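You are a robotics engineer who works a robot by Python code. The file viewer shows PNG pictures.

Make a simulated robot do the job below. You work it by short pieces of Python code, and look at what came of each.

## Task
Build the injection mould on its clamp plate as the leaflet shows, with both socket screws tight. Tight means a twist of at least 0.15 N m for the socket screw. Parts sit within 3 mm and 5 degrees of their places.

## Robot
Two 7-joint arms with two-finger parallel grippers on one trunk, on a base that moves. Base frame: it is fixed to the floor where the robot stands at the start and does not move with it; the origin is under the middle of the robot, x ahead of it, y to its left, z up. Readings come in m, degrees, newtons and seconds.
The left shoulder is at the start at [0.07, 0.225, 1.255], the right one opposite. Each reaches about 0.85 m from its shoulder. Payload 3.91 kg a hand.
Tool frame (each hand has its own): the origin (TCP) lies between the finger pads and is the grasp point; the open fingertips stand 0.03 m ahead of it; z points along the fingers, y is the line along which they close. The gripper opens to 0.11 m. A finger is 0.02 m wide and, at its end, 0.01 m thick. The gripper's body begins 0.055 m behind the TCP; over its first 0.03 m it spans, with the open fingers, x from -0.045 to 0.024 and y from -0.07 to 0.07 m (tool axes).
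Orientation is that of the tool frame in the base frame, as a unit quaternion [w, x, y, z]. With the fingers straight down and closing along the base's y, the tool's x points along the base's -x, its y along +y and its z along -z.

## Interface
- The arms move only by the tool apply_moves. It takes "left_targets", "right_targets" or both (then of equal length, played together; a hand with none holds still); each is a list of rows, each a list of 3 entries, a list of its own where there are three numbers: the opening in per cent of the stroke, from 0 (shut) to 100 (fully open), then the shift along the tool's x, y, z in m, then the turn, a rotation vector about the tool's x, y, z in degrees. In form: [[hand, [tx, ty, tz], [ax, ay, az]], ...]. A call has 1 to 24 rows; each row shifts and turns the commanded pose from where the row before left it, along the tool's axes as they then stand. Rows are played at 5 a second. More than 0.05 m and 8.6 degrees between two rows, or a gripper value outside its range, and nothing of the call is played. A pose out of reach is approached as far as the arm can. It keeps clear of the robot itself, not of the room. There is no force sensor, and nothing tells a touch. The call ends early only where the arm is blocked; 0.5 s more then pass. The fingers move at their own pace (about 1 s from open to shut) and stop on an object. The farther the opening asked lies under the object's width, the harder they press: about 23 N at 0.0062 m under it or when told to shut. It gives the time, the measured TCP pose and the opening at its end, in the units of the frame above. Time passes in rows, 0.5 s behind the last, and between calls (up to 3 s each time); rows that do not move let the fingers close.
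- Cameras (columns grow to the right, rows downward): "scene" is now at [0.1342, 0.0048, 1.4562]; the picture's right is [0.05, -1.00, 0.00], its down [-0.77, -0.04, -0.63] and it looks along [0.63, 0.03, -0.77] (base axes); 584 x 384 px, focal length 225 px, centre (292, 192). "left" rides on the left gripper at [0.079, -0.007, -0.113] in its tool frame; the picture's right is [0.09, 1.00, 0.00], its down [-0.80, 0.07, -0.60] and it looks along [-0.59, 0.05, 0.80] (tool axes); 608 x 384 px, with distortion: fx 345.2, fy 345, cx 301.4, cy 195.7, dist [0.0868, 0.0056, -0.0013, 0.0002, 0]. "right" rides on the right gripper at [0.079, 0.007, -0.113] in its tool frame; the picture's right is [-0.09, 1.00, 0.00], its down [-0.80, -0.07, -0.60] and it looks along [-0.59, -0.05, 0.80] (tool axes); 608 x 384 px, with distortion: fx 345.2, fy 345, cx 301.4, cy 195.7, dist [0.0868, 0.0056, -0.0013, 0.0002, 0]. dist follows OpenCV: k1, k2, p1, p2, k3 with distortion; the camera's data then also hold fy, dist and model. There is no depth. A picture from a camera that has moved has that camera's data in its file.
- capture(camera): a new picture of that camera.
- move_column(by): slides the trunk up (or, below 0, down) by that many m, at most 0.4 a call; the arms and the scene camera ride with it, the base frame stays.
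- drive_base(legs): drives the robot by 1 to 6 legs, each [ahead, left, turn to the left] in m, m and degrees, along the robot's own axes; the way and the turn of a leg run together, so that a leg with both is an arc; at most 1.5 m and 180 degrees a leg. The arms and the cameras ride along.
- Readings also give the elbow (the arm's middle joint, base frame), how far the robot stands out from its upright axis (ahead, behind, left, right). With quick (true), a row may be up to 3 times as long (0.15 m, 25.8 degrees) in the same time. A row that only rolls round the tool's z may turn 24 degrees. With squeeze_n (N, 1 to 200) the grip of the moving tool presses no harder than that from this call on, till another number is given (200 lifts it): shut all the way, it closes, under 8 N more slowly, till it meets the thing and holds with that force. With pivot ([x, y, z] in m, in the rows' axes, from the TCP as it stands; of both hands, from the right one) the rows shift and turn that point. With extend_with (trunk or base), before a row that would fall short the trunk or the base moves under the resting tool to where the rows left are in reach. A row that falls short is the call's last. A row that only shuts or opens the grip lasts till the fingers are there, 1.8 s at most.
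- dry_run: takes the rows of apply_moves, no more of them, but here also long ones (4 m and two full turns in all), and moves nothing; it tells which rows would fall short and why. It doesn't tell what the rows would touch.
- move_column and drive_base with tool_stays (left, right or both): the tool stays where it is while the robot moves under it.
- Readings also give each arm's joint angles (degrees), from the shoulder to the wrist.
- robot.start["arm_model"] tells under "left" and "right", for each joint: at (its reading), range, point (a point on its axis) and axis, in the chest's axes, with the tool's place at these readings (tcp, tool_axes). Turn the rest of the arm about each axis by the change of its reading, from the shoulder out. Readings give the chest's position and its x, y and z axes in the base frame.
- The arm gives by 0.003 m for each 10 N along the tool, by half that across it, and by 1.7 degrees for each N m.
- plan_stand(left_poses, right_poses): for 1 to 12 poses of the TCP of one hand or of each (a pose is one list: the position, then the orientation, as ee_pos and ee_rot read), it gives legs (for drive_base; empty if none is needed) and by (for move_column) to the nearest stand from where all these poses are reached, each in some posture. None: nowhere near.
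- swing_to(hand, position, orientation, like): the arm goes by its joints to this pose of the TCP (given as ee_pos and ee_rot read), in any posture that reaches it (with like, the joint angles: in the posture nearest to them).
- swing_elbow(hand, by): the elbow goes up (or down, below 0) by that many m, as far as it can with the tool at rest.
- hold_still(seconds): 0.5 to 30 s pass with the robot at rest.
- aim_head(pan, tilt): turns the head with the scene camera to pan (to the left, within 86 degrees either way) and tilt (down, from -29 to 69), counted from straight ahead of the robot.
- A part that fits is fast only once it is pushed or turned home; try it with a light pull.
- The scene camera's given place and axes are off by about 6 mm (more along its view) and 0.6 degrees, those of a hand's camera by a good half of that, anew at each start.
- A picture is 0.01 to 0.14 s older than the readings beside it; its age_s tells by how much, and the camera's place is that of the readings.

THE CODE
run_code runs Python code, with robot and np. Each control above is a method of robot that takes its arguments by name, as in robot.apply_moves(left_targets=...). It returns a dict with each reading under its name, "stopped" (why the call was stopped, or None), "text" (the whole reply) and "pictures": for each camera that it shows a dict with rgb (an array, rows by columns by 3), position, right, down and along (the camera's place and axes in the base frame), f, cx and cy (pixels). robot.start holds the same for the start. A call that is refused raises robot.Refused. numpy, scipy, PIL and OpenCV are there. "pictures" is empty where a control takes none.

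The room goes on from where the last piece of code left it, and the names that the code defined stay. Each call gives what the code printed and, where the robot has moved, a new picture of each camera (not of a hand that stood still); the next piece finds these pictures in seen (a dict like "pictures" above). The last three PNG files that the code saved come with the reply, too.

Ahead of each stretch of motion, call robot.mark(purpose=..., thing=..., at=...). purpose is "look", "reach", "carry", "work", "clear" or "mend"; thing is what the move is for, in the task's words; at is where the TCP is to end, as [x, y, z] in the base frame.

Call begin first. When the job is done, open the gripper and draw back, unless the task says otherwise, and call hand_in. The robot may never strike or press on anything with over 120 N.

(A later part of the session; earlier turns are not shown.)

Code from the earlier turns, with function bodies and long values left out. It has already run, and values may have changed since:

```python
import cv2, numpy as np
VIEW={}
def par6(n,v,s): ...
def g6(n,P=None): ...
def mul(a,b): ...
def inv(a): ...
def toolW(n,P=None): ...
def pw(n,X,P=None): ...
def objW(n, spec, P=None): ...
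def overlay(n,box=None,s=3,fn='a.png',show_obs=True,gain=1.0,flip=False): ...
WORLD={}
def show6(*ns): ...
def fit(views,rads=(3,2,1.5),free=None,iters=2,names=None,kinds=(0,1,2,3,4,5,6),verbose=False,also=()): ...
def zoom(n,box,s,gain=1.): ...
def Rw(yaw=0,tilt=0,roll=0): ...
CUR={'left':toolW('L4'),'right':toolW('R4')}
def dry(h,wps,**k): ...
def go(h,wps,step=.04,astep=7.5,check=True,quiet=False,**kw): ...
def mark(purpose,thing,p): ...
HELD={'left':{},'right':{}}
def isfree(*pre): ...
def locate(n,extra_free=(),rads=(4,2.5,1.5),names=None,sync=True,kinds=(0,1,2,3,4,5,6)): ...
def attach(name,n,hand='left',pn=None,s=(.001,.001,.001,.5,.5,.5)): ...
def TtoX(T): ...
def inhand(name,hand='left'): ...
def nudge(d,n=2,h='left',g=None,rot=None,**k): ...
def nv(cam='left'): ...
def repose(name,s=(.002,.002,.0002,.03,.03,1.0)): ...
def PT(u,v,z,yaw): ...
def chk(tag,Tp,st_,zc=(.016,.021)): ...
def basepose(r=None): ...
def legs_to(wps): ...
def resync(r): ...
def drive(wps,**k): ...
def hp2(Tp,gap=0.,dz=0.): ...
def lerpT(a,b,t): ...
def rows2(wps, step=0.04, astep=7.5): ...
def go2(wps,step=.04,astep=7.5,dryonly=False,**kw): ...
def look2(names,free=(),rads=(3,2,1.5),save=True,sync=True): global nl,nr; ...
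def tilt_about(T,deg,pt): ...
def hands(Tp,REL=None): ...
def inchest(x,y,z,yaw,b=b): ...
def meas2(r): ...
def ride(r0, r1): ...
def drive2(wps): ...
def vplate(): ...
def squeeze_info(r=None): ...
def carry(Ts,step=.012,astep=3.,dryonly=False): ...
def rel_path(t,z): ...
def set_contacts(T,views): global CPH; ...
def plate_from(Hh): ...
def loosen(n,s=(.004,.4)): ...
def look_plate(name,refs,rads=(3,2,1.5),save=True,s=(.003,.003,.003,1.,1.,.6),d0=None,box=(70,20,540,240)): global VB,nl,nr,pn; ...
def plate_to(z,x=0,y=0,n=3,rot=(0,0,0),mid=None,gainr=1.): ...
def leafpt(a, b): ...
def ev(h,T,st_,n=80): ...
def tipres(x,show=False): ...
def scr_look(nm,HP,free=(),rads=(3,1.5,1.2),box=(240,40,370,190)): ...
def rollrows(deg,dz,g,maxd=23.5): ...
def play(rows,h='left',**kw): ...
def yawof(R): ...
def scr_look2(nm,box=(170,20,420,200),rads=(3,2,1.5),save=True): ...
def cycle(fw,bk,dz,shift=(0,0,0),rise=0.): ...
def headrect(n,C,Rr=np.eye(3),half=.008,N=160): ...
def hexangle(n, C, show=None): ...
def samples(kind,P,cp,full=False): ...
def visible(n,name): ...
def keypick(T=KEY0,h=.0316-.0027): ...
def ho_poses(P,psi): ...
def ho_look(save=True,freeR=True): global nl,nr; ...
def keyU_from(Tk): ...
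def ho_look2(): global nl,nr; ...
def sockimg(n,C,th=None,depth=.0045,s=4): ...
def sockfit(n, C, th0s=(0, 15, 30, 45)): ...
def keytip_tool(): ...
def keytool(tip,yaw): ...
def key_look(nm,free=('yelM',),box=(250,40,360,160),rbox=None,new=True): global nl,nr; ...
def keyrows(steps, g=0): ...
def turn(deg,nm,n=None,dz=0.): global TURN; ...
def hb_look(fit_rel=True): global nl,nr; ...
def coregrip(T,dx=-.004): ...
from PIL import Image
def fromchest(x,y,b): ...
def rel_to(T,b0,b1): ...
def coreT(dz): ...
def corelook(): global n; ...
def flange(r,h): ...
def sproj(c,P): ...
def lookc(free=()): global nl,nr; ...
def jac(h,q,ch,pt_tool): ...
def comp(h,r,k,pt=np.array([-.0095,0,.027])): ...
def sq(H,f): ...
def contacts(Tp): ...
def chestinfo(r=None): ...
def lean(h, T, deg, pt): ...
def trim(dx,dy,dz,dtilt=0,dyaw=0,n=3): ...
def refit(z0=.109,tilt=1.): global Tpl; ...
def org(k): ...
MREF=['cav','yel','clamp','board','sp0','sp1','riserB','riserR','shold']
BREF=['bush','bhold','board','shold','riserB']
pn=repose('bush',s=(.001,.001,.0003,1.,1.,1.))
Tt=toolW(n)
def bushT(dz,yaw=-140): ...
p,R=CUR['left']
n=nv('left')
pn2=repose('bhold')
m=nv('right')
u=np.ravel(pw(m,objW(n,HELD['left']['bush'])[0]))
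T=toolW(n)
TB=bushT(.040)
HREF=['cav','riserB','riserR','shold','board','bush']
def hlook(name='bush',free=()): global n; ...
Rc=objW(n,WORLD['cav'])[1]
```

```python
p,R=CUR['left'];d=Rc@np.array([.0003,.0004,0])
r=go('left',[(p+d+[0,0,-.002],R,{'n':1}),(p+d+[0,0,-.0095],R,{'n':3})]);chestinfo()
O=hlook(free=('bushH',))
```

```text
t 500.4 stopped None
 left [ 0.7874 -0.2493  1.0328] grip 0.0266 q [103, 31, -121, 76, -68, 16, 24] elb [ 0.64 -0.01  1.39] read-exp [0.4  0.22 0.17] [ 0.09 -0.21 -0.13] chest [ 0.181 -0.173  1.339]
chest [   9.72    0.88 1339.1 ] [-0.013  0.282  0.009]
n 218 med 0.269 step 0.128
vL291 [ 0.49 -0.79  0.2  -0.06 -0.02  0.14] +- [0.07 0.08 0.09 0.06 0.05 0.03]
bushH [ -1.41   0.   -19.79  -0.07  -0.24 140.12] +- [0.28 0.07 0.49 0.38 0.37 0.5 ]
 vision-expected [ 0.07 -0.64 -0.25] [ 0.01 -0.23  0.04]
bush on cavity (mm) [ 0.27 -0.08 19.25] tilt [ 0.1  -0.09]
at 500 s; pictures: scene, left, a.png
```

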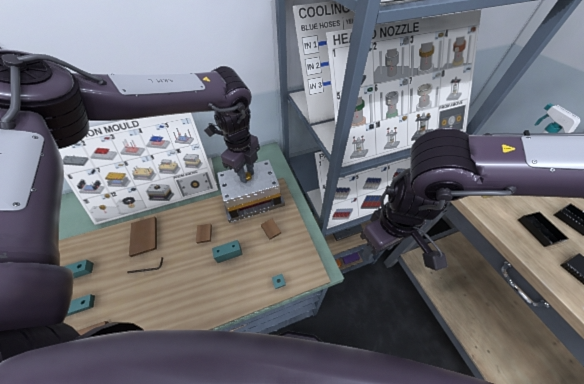

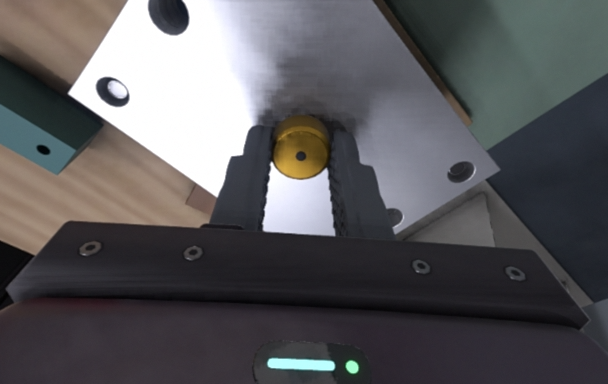

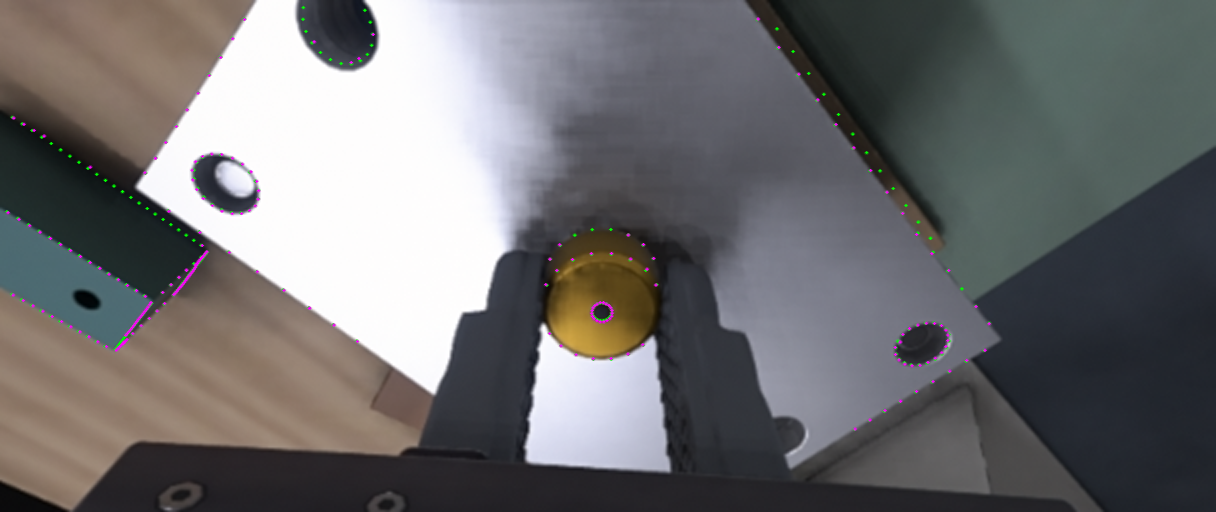

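```python
r=nudge([0,0,-.0085],n=3);chestinfo()
O=hlook(free=('bushH',))
```

```text
t 501.2 stopped None
 left [ 0.7857 -0.2509  1.0278] grip 0.0266 q [103, 30, -121, 76, -68, 16, 24] elb [ 0.64 -0.01  1.39] read-exp [-1.24 -1.36  3.67] [ 0.03 -0.36 -0.13] chest [ 0.179 -0.174  1.341]
chest [   8.05   -0.4  1340.9 ] [-0.002  0.228  0.017]
n 219 med 0.195 step 0.031
vL292 [ 0.84 -0.01  0.14 -0.03 -0.01  0.18] +- [0.07 0.08 0.08 0.06 0.05 0.03]
bushH [ -1.39   0.01 -19.84  -0.07  -0.29 140.12] +- [0.28 0.07 0.48 0.38 0.37 0.5 ]
 vision-expected [-0.04 -0.92  3.72] [-0.05 -0.37  0.07]
bush on cavity (mm) [-0.05 -0.   14.67] tilt [0.19 0.01]
at 501 s; pictures: scene, left, a.png
```

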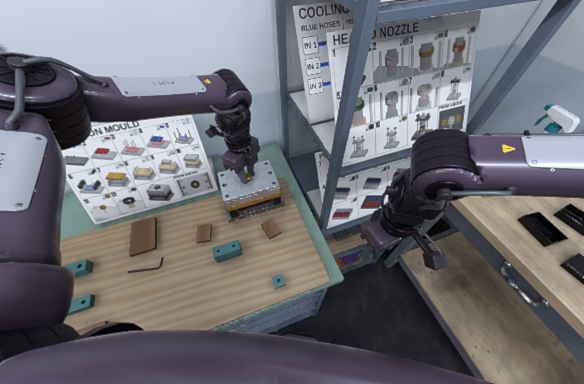

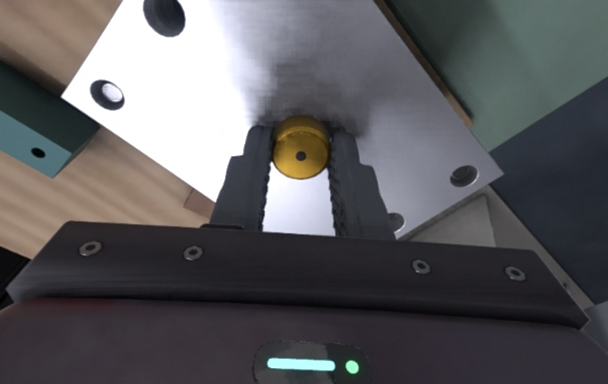

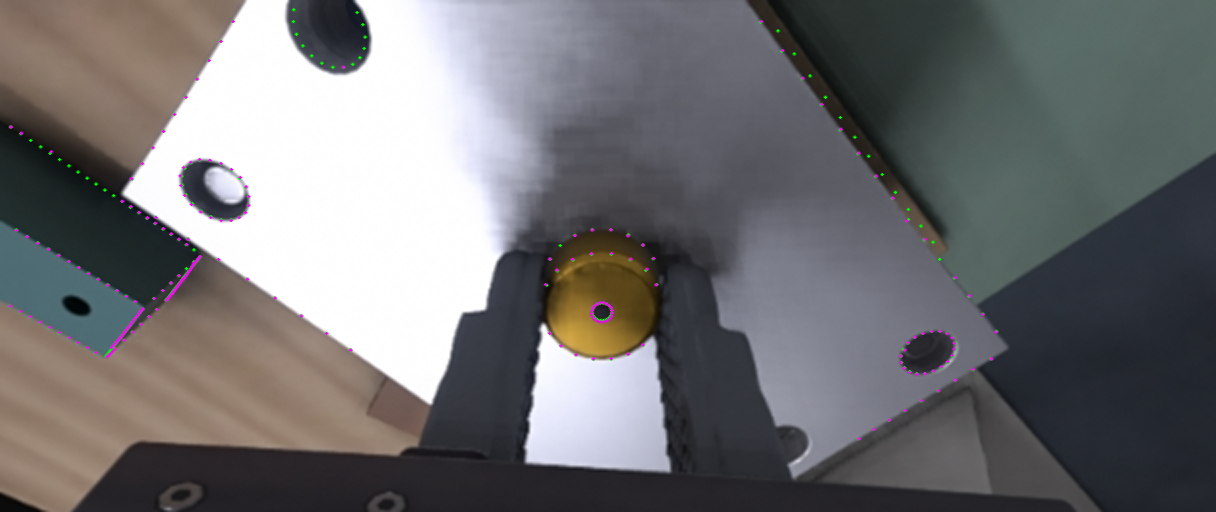

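```python
p,R=CUR['left'];p=p+[0,0,.0032]
mark('clear','sprue bush',p+[0,0,.045])
r=go('left',[(p,R,{'g':50,'n':1}),(p+[0,0,.0005],R,{'n':2}),(p+[-.003,.004,.045],R,{'n':2,'g':68})])
HELD['left'].pop('bush');par6('bushM',[0,0,.0146,0,0,0],(.0006,.0006,.001,.5,.5,.5));WORLD['bush']=('bush','bushM',WORLD['cav'])
O=hlook(free=('bushM',))
RG=(np.array(g6('ring0')[:3])*[1,1,0]+[0,0,.9052],Rw(-130))
T=toolW(n);CUR['left']=(CUR['left'][0]+.6*(T[0]-CUR['left'][0]),T[1])
wr=[(np.array([.75,-.17,1.075]),Rw(-139)),(np.array([.62,.25,1.04]),Rw(-133)),(RG[0]+[.008,-.03,.06],RG[1]),(RG[0]+[0,0,.04],RG[1],{'n':2})]
dry('left',wr,step=.047)
```

```text
t 502.8 stopped None
 left [ 0.7818 -0.2474  1.0724] grip 0.0748 q [108, 32, -121, 79, -72, 19, 24] elb [ 0.63 -0.    1.41] read-exp [-2.22 -1.95  0.07] [-0.06 -0.15 -0.27] chest [ 0.18  -0.173  1.34 ]
n 357 med 0.226 step 0.027
vL293 [ 0.7  -0.08  0.23 -0.05  0.07  0.21] +- [0.09 0.11 0.1  0.05 0.04 0.03]
bushM [ 0.04 -0.34 15.72 -0.27  0.09 -0.  ] +- [0.18 0.16 0.53 0.42 0.41 0.5 ]
 vision-expected [-0.64 -2.04  1.43] [-0.09  0.02 -0.01]
bush on cavity (mm) [ 0.04 -0.34 15.72] tilt [0.09 0.27]
19 rows: left hand would fall short: row 7, 8, 9, 10, 11, 12, 13, 14, 15, 16, 17, 18 (row 7: joint 3, 5 at its end (1 is at the shoulder); short by 0.024 m and 0.0 degrees; another posture of the arm reaches the last pose; with extend_with the robot looks for a place from which the rows are in reach)
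at 503 s; pictures: scene, left, a.png
```

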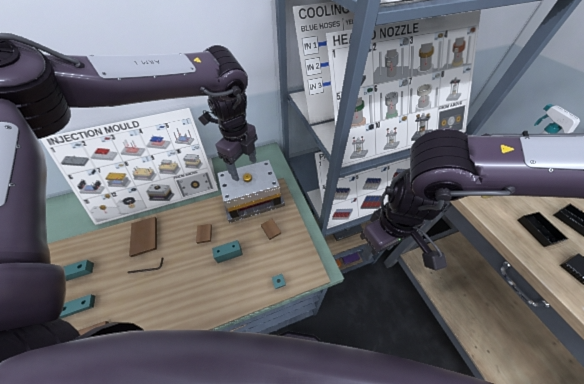

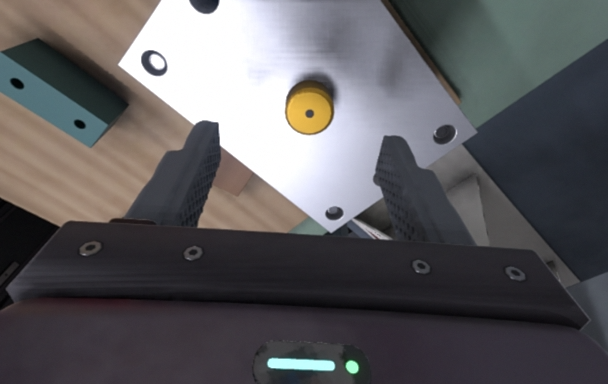

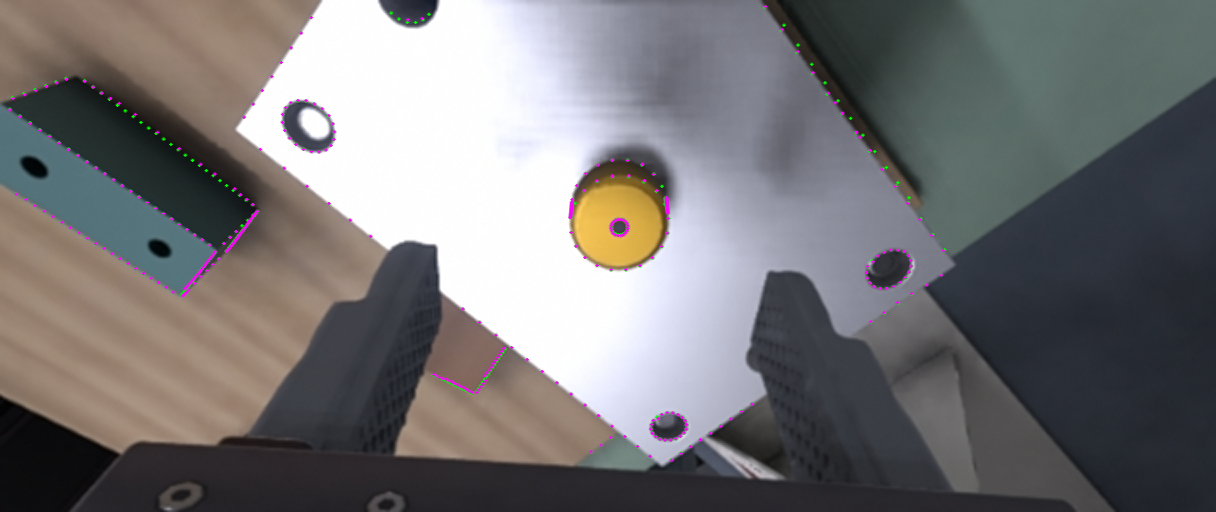

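```python
print(g6(WORLD['Hold'][1]),g6(WORLD['shold'][1]))
def path_to_ring(u1,z1,u2,z2,yw=-130,tl=0):
    return [(np.array([.785,-.12,1.065]),Rw(-139)),(np.array([u1,.03,z1]),Rw(-136,tl)),(np.array([u2,.27,z2]),Rw((yw-136)/2,tl)),(RG[0]+[.02,-.035,.06],Rw(yw)),(RG[0]+[0,0,.04],Rw(yw),{'n':2})]
for a in [(.77,1.0,.69,.975),(.79,1.0,.74,.975),(.77,.98,.69,.965),(.74,.98,.66,.965),(.77,1.0,.69,.975,-130,-10),(.77,1.0,.69,.975,-130,10)]:
    print(a,end=' ');dry('left',path_to_ring(*a),step=.047)
```

```text
[ 0.7247  0.3445  0.9006 -0.0078 -0.0027 89.4707] [ 0.6188 -0.1295  0.9156  0.001  -0.0034 89.2932]
(0.77, 1.0, 0.69, 0.975) 20 rows: every row is in reach
(0.79, 1.0, 0.74, 0.975) 20 rows: every row is in reach
(0.77, 0.98, 0.69, 0.965) 20 rows: every row is in reach
(0.74, 0.98, 0.66, 0.965) 19 rows: every row is in reach
(0.77, 1.0, 0.69, 0.975, -130, -10) 20 rows: every row is in reach
(0.77, 1.0, 0.69, 0.975, -130, 10) 20 rows: every row is in reach
at 503 s; pictures: scene
```

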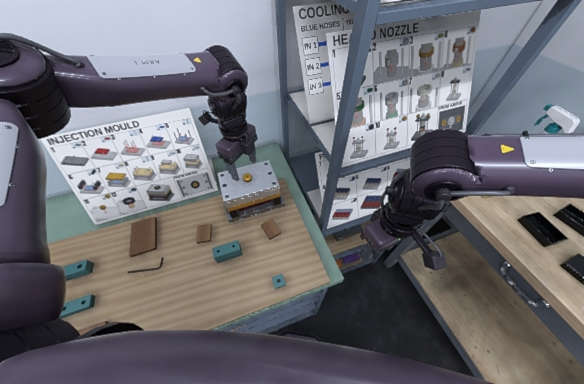

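```python
mark('reach','locating ring',RG[0])
r=go('left',path_to_ring(.76,.995,.68,.975),step=.047)
pn=repose('ring')
n=nv('left');loosen(n,(.003,.25))
RREF=['ring','hold','board']
locate(n,(),names=RREF,rads=(8,5,3,1.5),sync=False);overlay(n,s=2,fn='/tmp/a.png')
print(mul(inv(toolW(n)),objW(n,WORLD['ring']))[0]*1e3)
```

```text
t 507.6 stopped None
 left [0.5509 0.4555 0.9421] grip 0.0748 q [87, 121, -120, 67, -60, 14, -63] elb [0.35 0.3  1.34] read-exp [-2.32 -1.43 -3.1 ] [-0.05  0.1  -0.05] chest [ 0.177 -0.169  1.342]
n 203 med 0.166 step 0.0
vL294 [ 1.07  0.19  0.1  -0.13 -0.16  0.03] +- [0.22 0.12 0.21 0.1  0.16 0.05]
 vision-expected [-1.01 -0.51 -2.73] [-0.13 -0.05  0.02]
[ 1.1165  0.3165 59.9186]
at 508 s; pictures: scene, left, a.png
```

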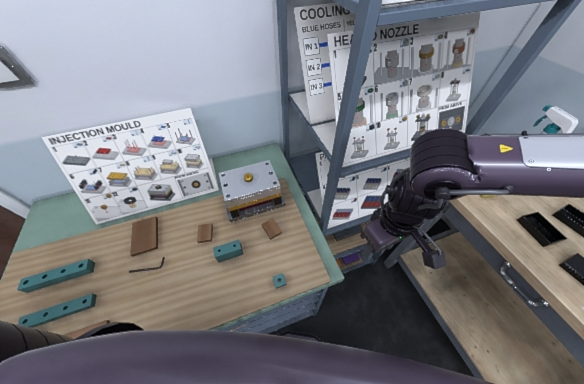

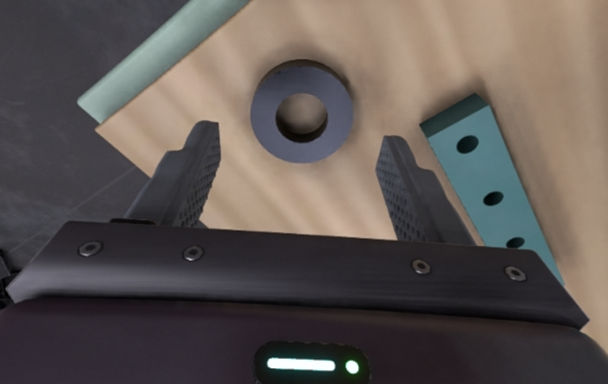

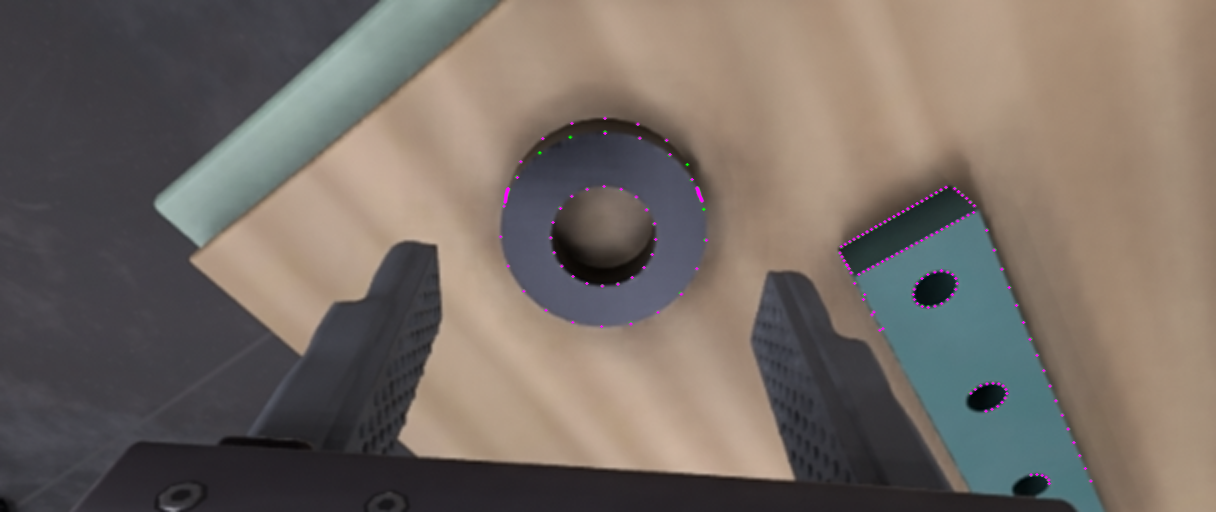

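```python
T=toolW(n);d=T[0]-CUR['left'][0];CUR['left']=(CUR['left'][0]+d*[.5,.5,.6],T[1])
r=go('left',[(RG[0]+[0,0,.012],RG[1],{'n':2}),(RG[0]+[0,0,.0003],RG[1],{'n':2,'g':62})])
n=nv('left');loosen(n,(.002,.2));locate(n,(),names=RREF,rads=(4,2.5,1.5),sync=False)
print(mul(inv(toolW(n)),objW(n,WORLD['ring']))[0]*1e3)
```

```text
t 508.8 stopped None
 left [0.5538 0.457  0.9045] grip 0.0678 q [92, 117, -131, 62, -54, 16, -61] elb [0.37 0.29 1.32] read-exp [ 0.54  0.07 -1.  ] [-0.01  0.26 -0.05] chest [ 0.177 -0.169  1.342]
n 163 med 0.229 step 0.013
vL295 [ 0.91  0.55  0.07 -0.05 -0.15  0.07] +- [0.11 0.11 0.2  0.12 0.13 0.07]
 vision-expected [ 1.29  0.73 -0.34] [-0.09  0.1   0.08]
[-1.3347 -0.5133 22.6168]
at 509 s; pictures: scene, left
```

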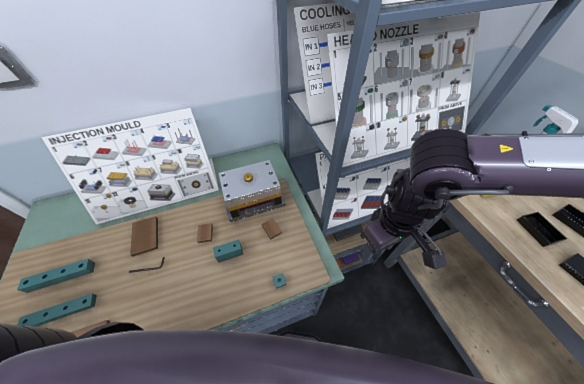

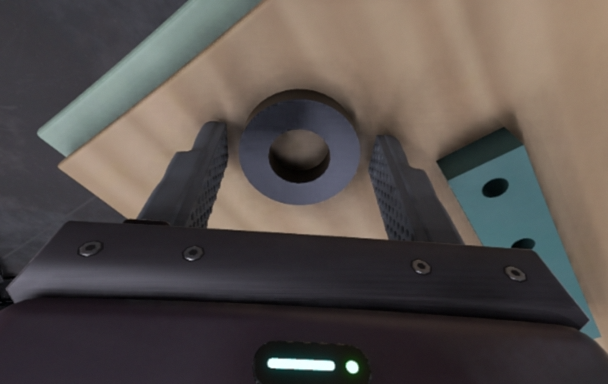

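```python
p,R=CUR['left']
r=go('left',[(p,R,{'g':0,'n':1})])
n=nv('left');loosen(n,(.002,.2));locate(n,(),names=['hold','board'],rads=(4,2.5,1.5),sync=False)
Tt=toolW(n);pn=repose('ring');VIEW[n]['objs']['ring']=WORLD['ring'];par6(pn,TtoX((Tt[0]+Tt[1]@np.array([-.0013,0,.0226]),np.eye(3))),(.001,.001,.0005,.3,.3,1.))
attach('ring',n,s=(.001,.0005,.0006,.5,.5,.5));VIEW[n]['objs']['ring']=HELD['left']['ring']
fit([n],(3,2,1.5),isfree('ringH'),names=['ring']);show6('ringH')
def ringT(dz,yaw=-140):
    c=objW(n,WORLD['bush']);cz=objW(n,WORLD['cav'])[0];top=np.array([cz[0],cz[1],cz[2]+dz]);R=Rw(yaw);return top-R@inhand('ring')[0],R
TR_=ringT(.040)
CUR['left']=(CUR['left'][0]+.5*(Tt[0]-CUR['left'][0]),Tt[1]);p,R=CUR['left']
wb=[(p+[0,0,.012],R,{'n':1}),(p+[.012,-.02,.055],R),(np.array([.68,.27,.98]),Rw(-133)),(np.array([.76,.03,1.005]),Rw(-136)),(np.array([.785,-.11,1.066]),Rw(-139)),(TR_[0]+[0,.02,.01],TR_[1]),(TR_[0],TR_[1],{'n':2})]
print(TR_[0]);dry('left',wb,step=.047)
```

```text
t 510.1 stopped None
 left [0.554  0.4571 0.9052] grip 0.0542 q [92, 117, -131, 62, -54, 16, -61] elb [0.37 0.29 1.32] read-exp [ 0.74  0.09 -0.3 ] [ 0.1   0.05 -0.05] chest [ 0.177 -0.169  1.342]
n 101 med 0.223 step 0.011
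vL296 [ 0.79  0.46  0.53 -0.05 -0.01  0.06] +- [0.18 0.39 0.58 0.16 0.18 0.12]
 vision-expected [ 1.54  0.07 -0.28] [0.09 0.05 0.04]
n 160 med 0.171 step 0.001
ringH [  1.16  -0.   -22.04   0.12  -0.02 129.96] +- [0.15 0.07 0.26 0.39 0.35 0.5 ]
[ 0.7891 -0.2488  1.0554]
23 rows: every row is in reach
at 510 s; pictures: scene, left
```

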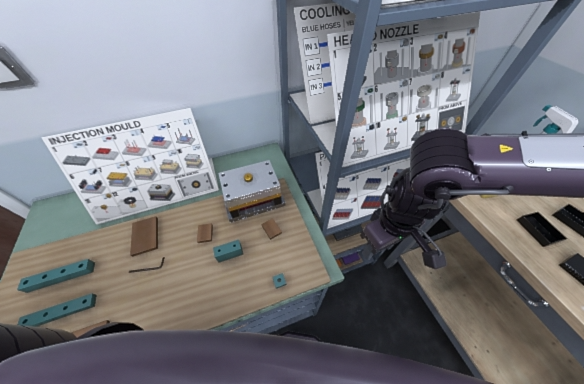

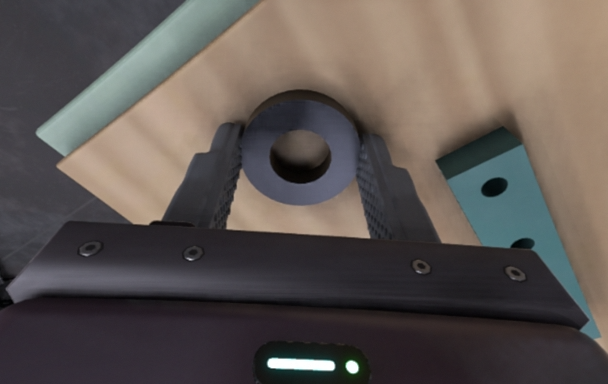

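```python
mark('carry','locating ring',ringT(.012)[0])
r=go('left',wb,step=.047)
HREF=['cav','riserB','riserR','shold','board']
O=hlook('ring',free=('ringH',))
```

```text
t 515.8 stopped None
 left [ 0.7884 -0.2482  1.0559] grip 0.0542 q [104, 32, -118, 76, -72, 16, 23] elb [ 0.64 -0.    1.4 ] read-exp [-0.67  0.58  0.52] [-0.15  0.06  0.23] chest [ 0.179 -0.173  1.34 ]
n 279 med 0.202 step 0.017
vL297 [ 0.48  0.61  0.31 -0.06  0.07  0.18] +- [0.08 0.1  0.1  0.05 0.05 0.03]
ringH [  1.53  -0.01 -22.65   0.11  -0.36 129.96] +- [0.13 0.07 0.24 0.36 0.33 0.5 ]
 vision-expected [-0.14  1.28  1.29] [-0.13  0.12  0.46]
ring on cavity (mm) [ 0.99  0.41 40.68] tilt [ 0.46 -0.4 ]
at 516 s; pictures: scene, left, a.png
```

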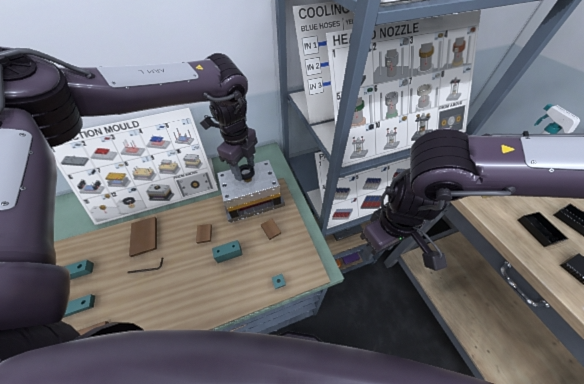

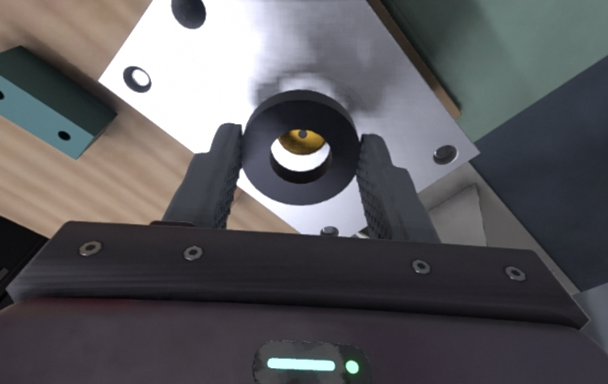

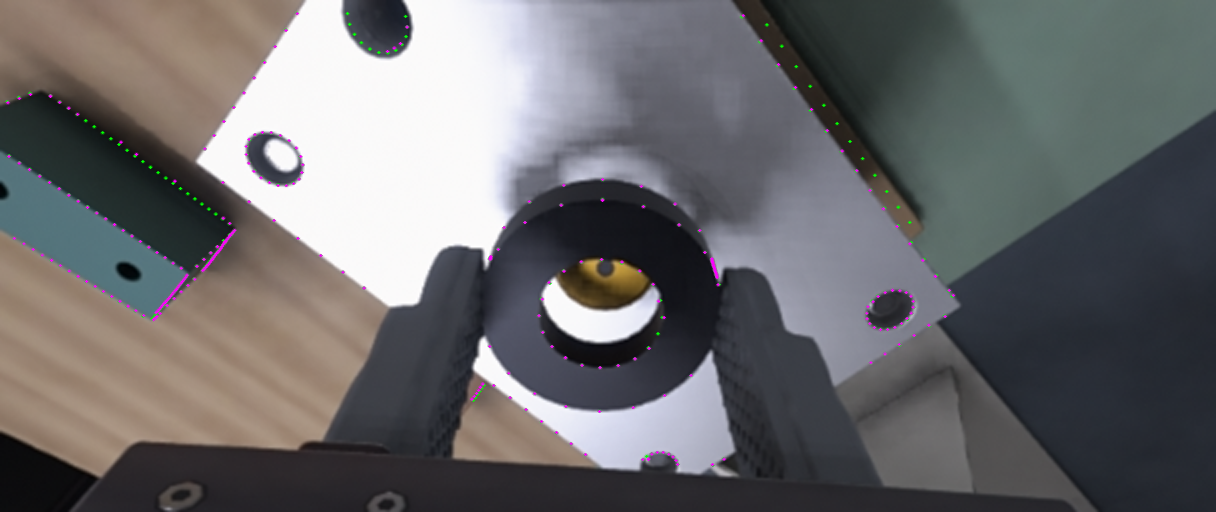

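```python
r=nudge(Rc@np.array([-.0006,-.0003,-.011]),n=2,quiet=True)
O=hlook('ring',free=('ringH',))
u=np.ravel(pw(n,objW(n,WORLD['bush'])[0]));print(u)
overlay(n,(220,70,380,220),6,fn='/tmp/a.png',gain=1.3)
```

```text
n 251 med 0.207 step 0.022
vL298 [ 0.94  0.55 -0.14 -0.08  0.07  0.19] +- [0.08 0.09 0.09 0.06 0.05 0.03]
ringH [  1.51  -0.07 -22.65   0.08  -0.4  129.96] +- [0.14 0.07 0.26 0.38 0.33 0.5 ]
 vision-expected [-0.01  1.25 -0.15] [-0.11  0.12  0.4 ]
ring on cavity (mm) [ 0.43  0.01 28.24] tilt [ 0.44 -0.45]
[300.9652 144.8421]
at 517 s; pictures: scene, left, a.png
```

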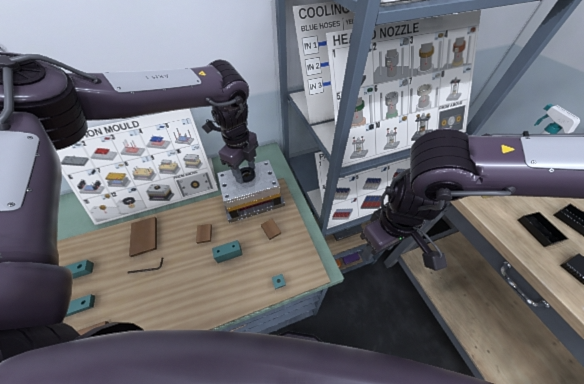

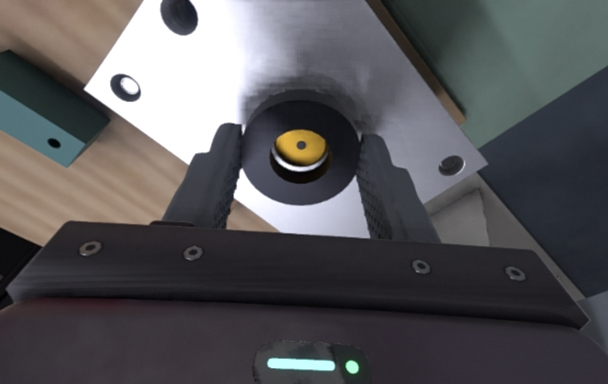

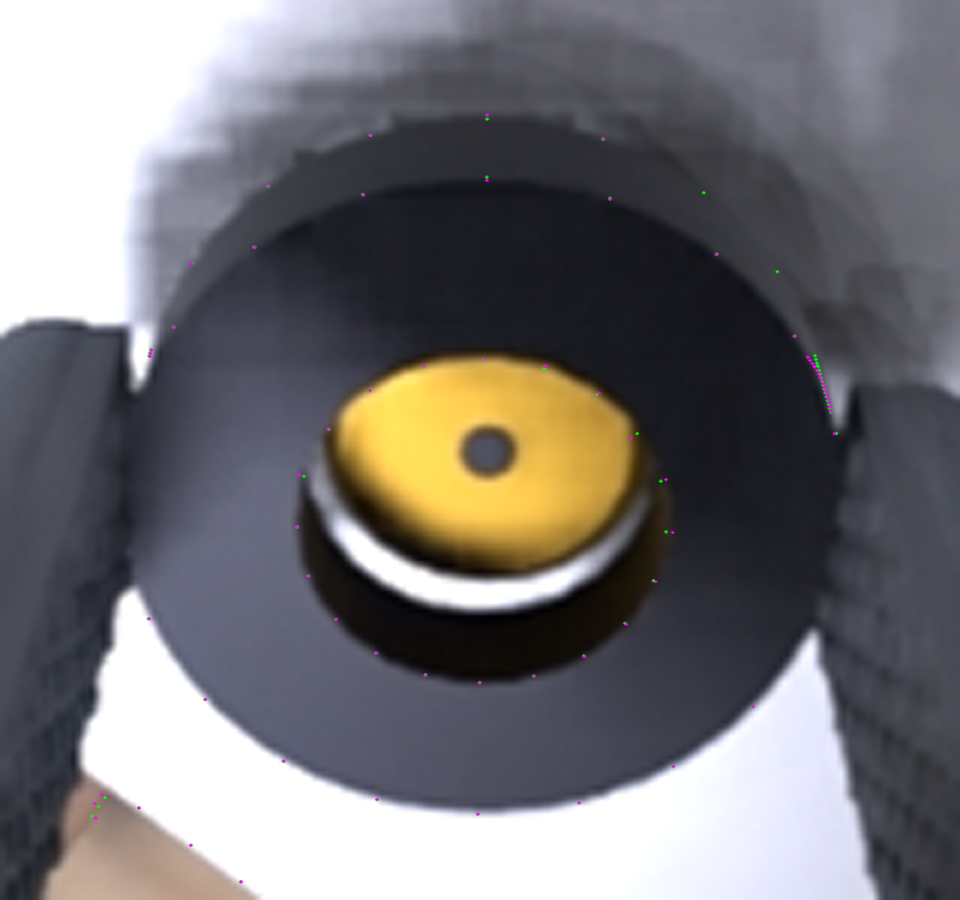

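```python
r=nudge(Rc@np.array([-.0003,-.0001,-.008]),n=3);chestinfo()
O=hlook('ring',free=('ringH',))
overlay(n,(220,70,380,220),6,fn='/tmp/a.png',gain=1.3)
```

```text
t 517.5 stopped None
 left [ 0.7893 -0.2486  1.037 ] grip 0.0542 q [102, 31, -119, 75, -71, 16, 23] elb [ 0.64 -0.01  1.38] read-exp [-0.15  1.07  0.62] [0.   0.   0.23] chest [ 0.179 -0.173  1.34 ]
chest [   7.76    0.37 1340.  ] [-0.012  0.27   0.01 ]
n 239 med 0.226 step 0.093
vL299 [-0.19  0.05  0.39 -0.07  0.06  0.15] +- [0.07 0.09 0.09 0.06 0.05 0.03]
ringH [  1.6   -0.09 -22.8    0.03  -0.4  129.96] +- [0.17 0.07 0.3  0.39 0.35 0.5 ]
 vision-expected [-0.44  0.61  0.73] [-0.1   0.17  0.39]
ring on cavity (mm) [-0.56  0.43 20.98] tilt [ 0.4  -0.54]
at 518 s; pictures: scene, left, a.png
```

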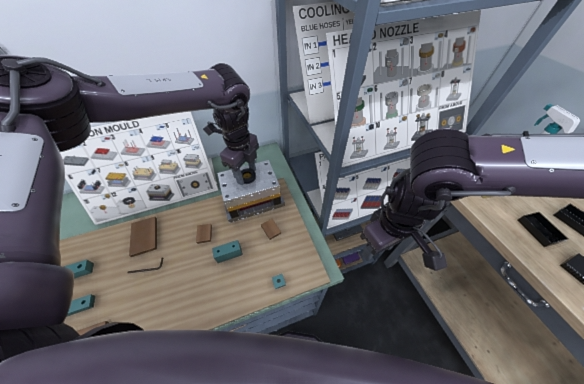

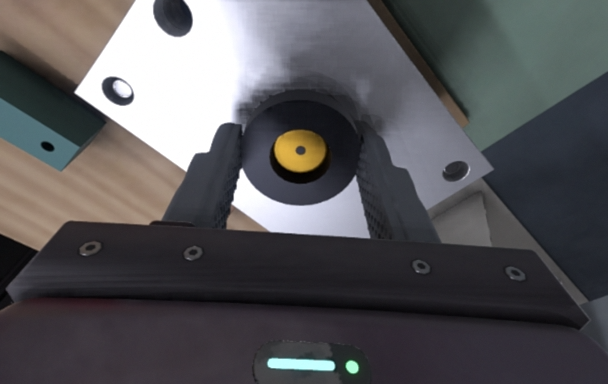

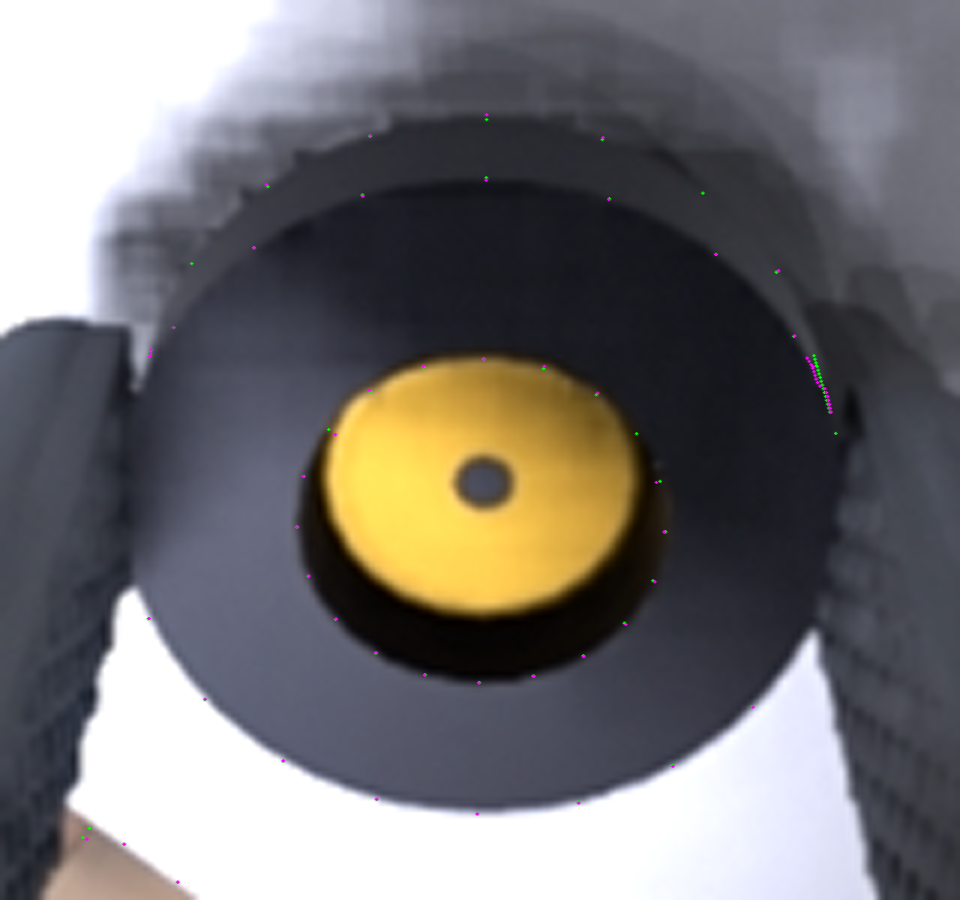

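```python
r=nudge(Rc@np.array([.0002,-.0002,-.012]),n=4);chestinfo()
O=hlook('ring',free=('ringH',))
overlay(n,(220,70,380,220),6,fn='/tmp/a.png',gain=1.3)
```

```text
t 518.7 stopped None
 left [ 0.7888 -0.2486  1.0282] grip 0.0537 q [101, 31, -119, 74, -70, 15, 23] elb [ 0.64 -0.01  1.38] read-exp [-0.87  0.82  3.82] [-0.11 -0.04  0.23] chest [ 0.179 -0.174  1.34 ]
chest [   8.2    -1.15 1340.5 ] [-0.     0.223  0.017]
n 210 med 0.221 step 0.041
vL300 [ 0.88  0.17 -0.28 -0.04 -0.03  0.26] +- [0.07 0.07 0.09 0.06 0.05 0.03]
ringH [  1.53  -0.15 -22.76  -0.03  -0.24 129.96] +- [0.2  0.1  0.36 0.42 0.39 0.5 ]
 vision-expected [-0.18  0.91  3.79] [-0.05 -0.01  0.51]
ring on cavity (mm) [ 0.06 -0.11 12.07] tilt [ 0.2  -0.28]
at 519 s; pictures: scene, left, a.png
```

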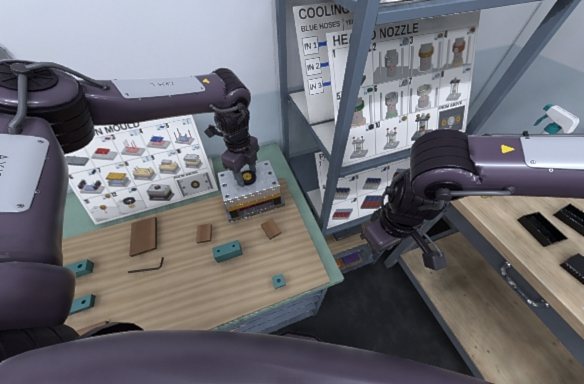

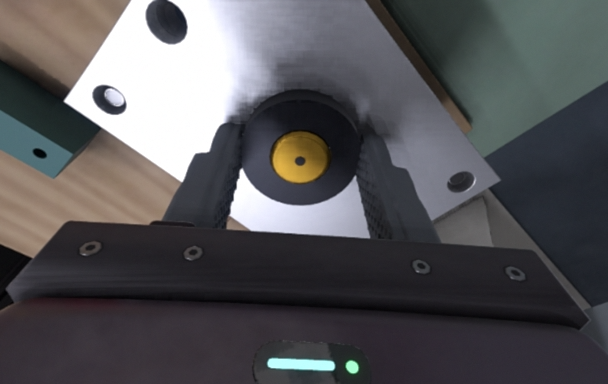

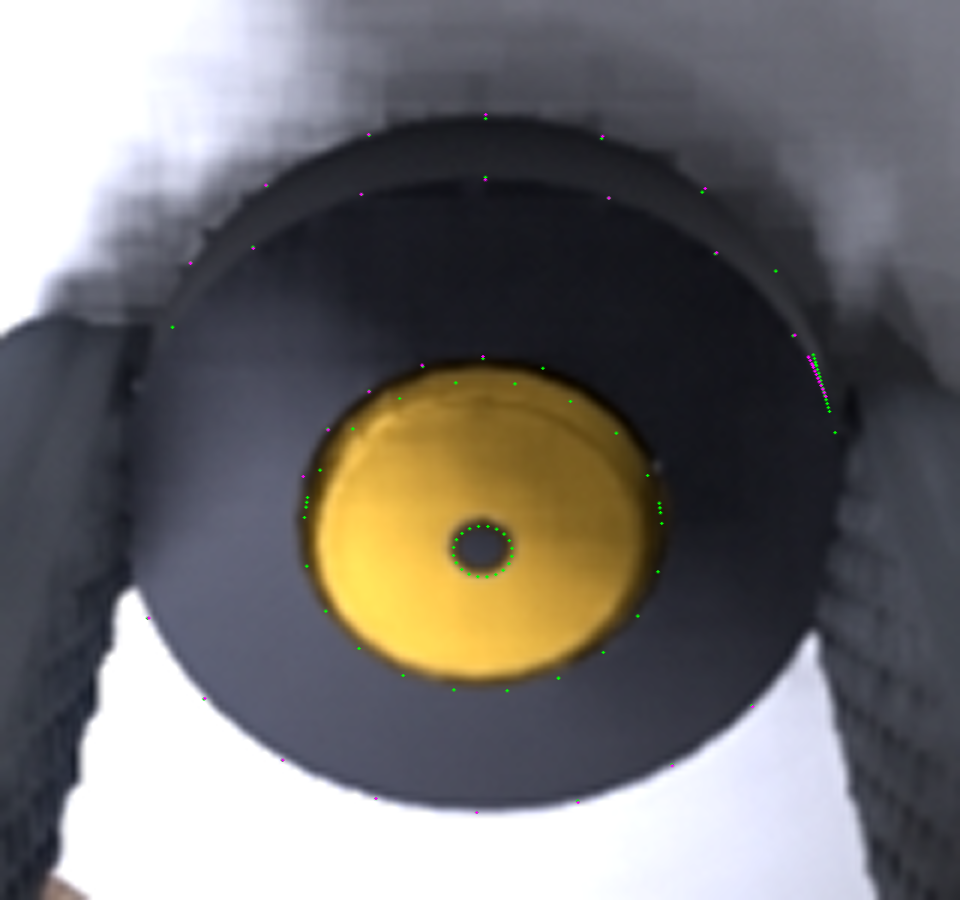

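```python
p,R=CUR['left'];p=p+[0,0,.0034]
mark('clear','locating ring',[.72,-.16,1.10])
r=go('left',[(p,R,{'g':72,'n':1}),(p+[0,0,.0005],R,{'n':2}),(p+[0,0,.03],R,{'n':1}),(p+[0,.008,.07],R,{'n':2})])
HELD['left'].pop('ring');par6('ringM',[0,0,.012,0,0,0],(.001,.001,.001,1,1,.5));WORLD['ring']=('ring','ringM',WORLD['cav'])
n=nv('left');loosen(n,(.002,.2));sn=nv('scene')
locate(n,('ringM','bushM','cavM'),names=MREF+['ring','bush'],rads=(4,2.5,1.5),sync=False)
overlay(n,s=2,fn='/tmp/a.png')
Image.fromarray(zoom(sn,(20,90,360,340),4,1.1)).save('/tmp/b.png')
```

```text
t 520.9 stopped None
 left [ 0.7847 -0.24    1.0997] grip 0.0791 q [112, 32, -122, 79, -74, 21, 23] elb [0.63 0.   1.43] read-exp [-4.97  1.44  1.92] [ 0.04 -0.11 -0.27] chest [ 0.178 -0.173  1.339]
n 473 med 0.241 step 0.146
vL301 [-0.21 -0.41 -1.31 -0.26  0.1  -0.13] +- [0.46 0.46 0.38 0.09 0.11 0.07]
ringM [ 0.19 -0.45 12.25  0.22  0.18 -0.  ] +- [0.17 0.16 0.48 0.66 0.6  0.5 ]
bushM [ 0.11 -0.21 14.7  -0.05  0.14  0.  ] +- [0.27 0.22 0.77 0.49 0.49 0.5 ]
cavM [ 0.37  1.07 99.8   0.04 -0.04 -0.7 ] +- [0.3  0.26 0.4  0.09 0.09 0.08]
 vision-expected [-4.64  0.05  0.4 ] [-0.19  0.09 -0.36]
at 521 s; pictures: scene, left, a.png, b.png
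```

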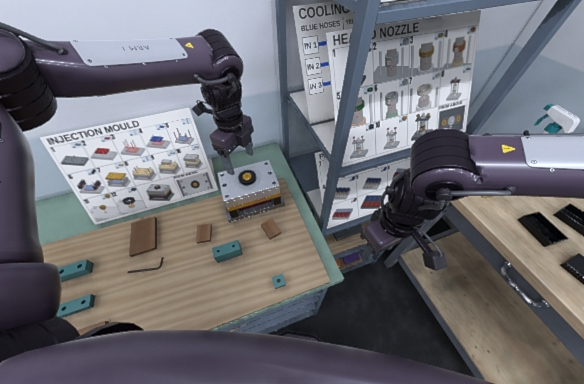

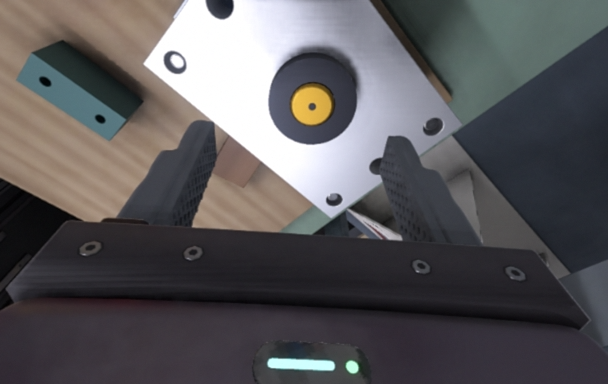

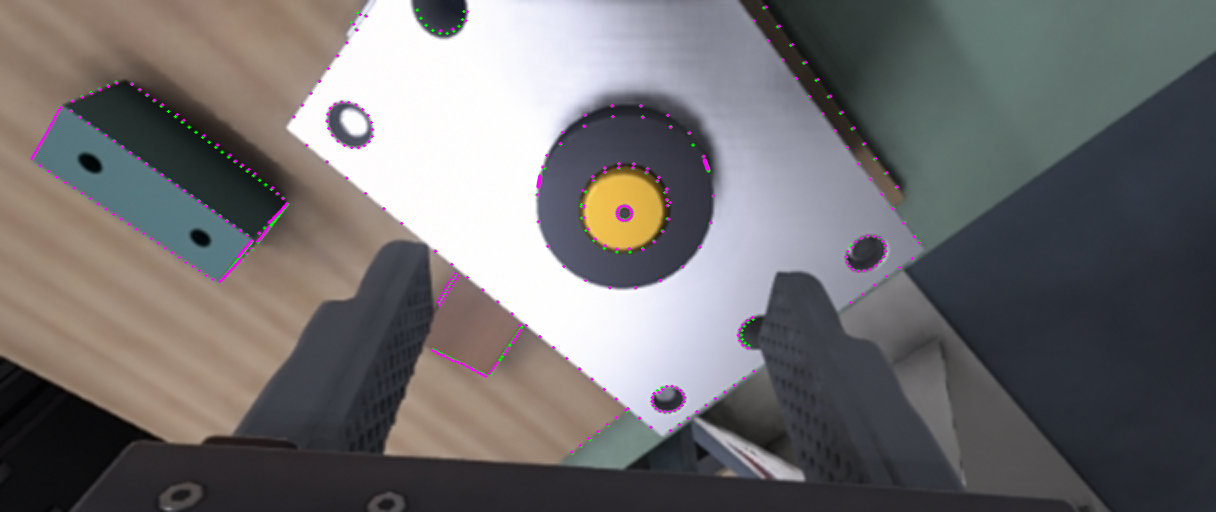

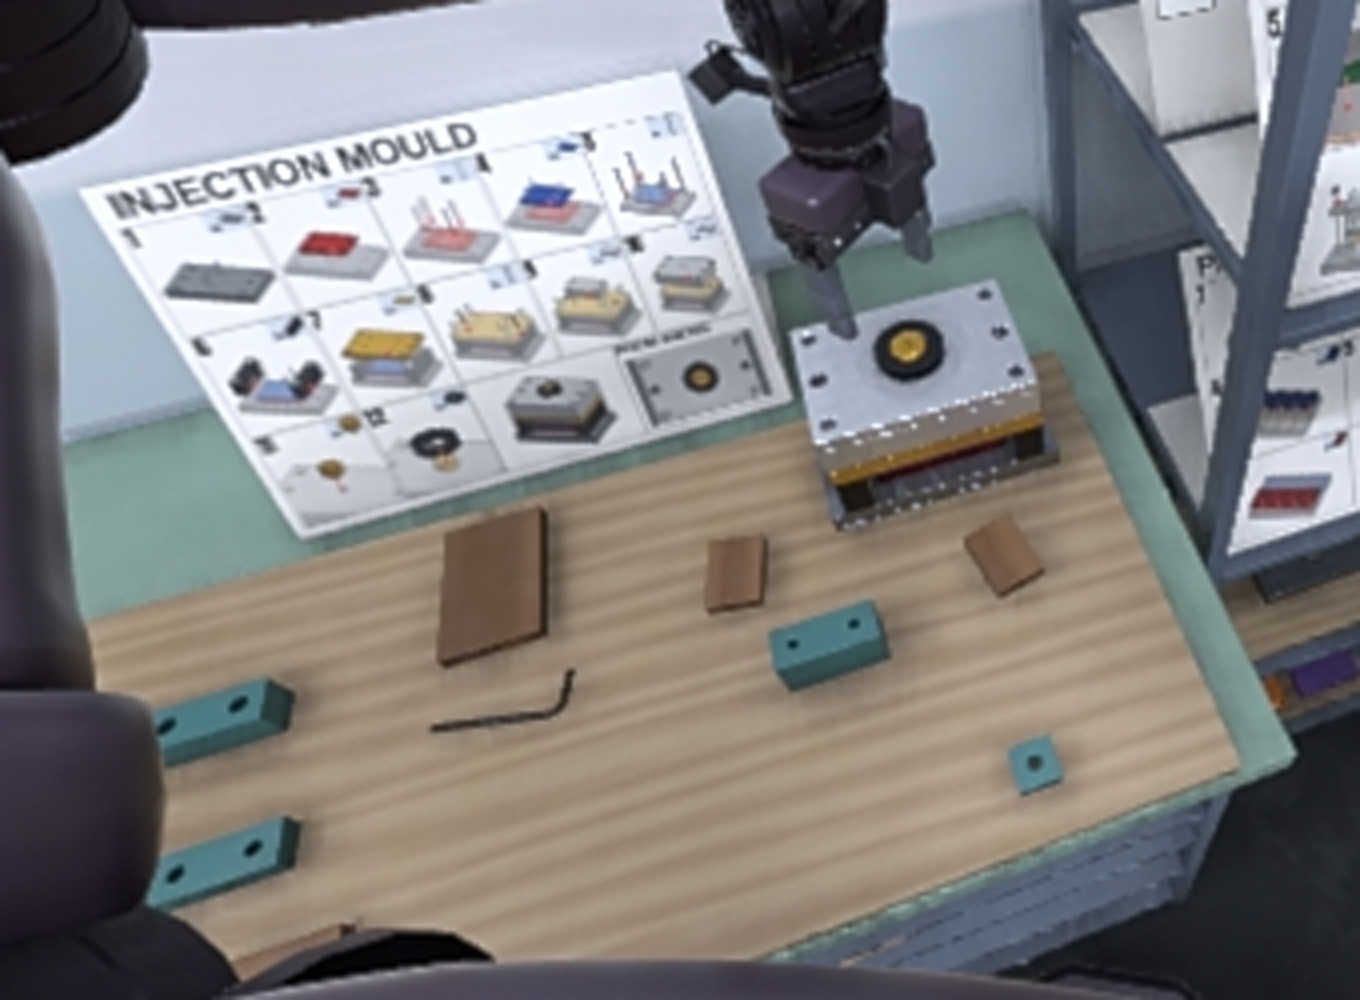

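```python
p,R=CUR['left']
r=go('left',[(np.array([.72,-.16,1.10]),R,{'n':4})])
sn=nv('scene')
a=overlay(sn,(195,140,305,240),10,fn=None,gain=1.1,show_obs=False)
Image.fromarray(zoom(sn,(195,140,305,240),10,1.1)).save('/tmp/b.png')
```

```text
t 522.3 stopped None
 left [ 0.7184 -0.1614  1.101 ] grip 0.0791 q [118, 52, -122, 106, -76, 14, 29] elb [0.61 0.1  1.43] read-exp [-1.6  -1.41  1.  ] [ 0.04 -0.11 -0.27] chest [ 0.178 -0.173  1.341]
at 522 s; pictures: scene, left, b.png
```

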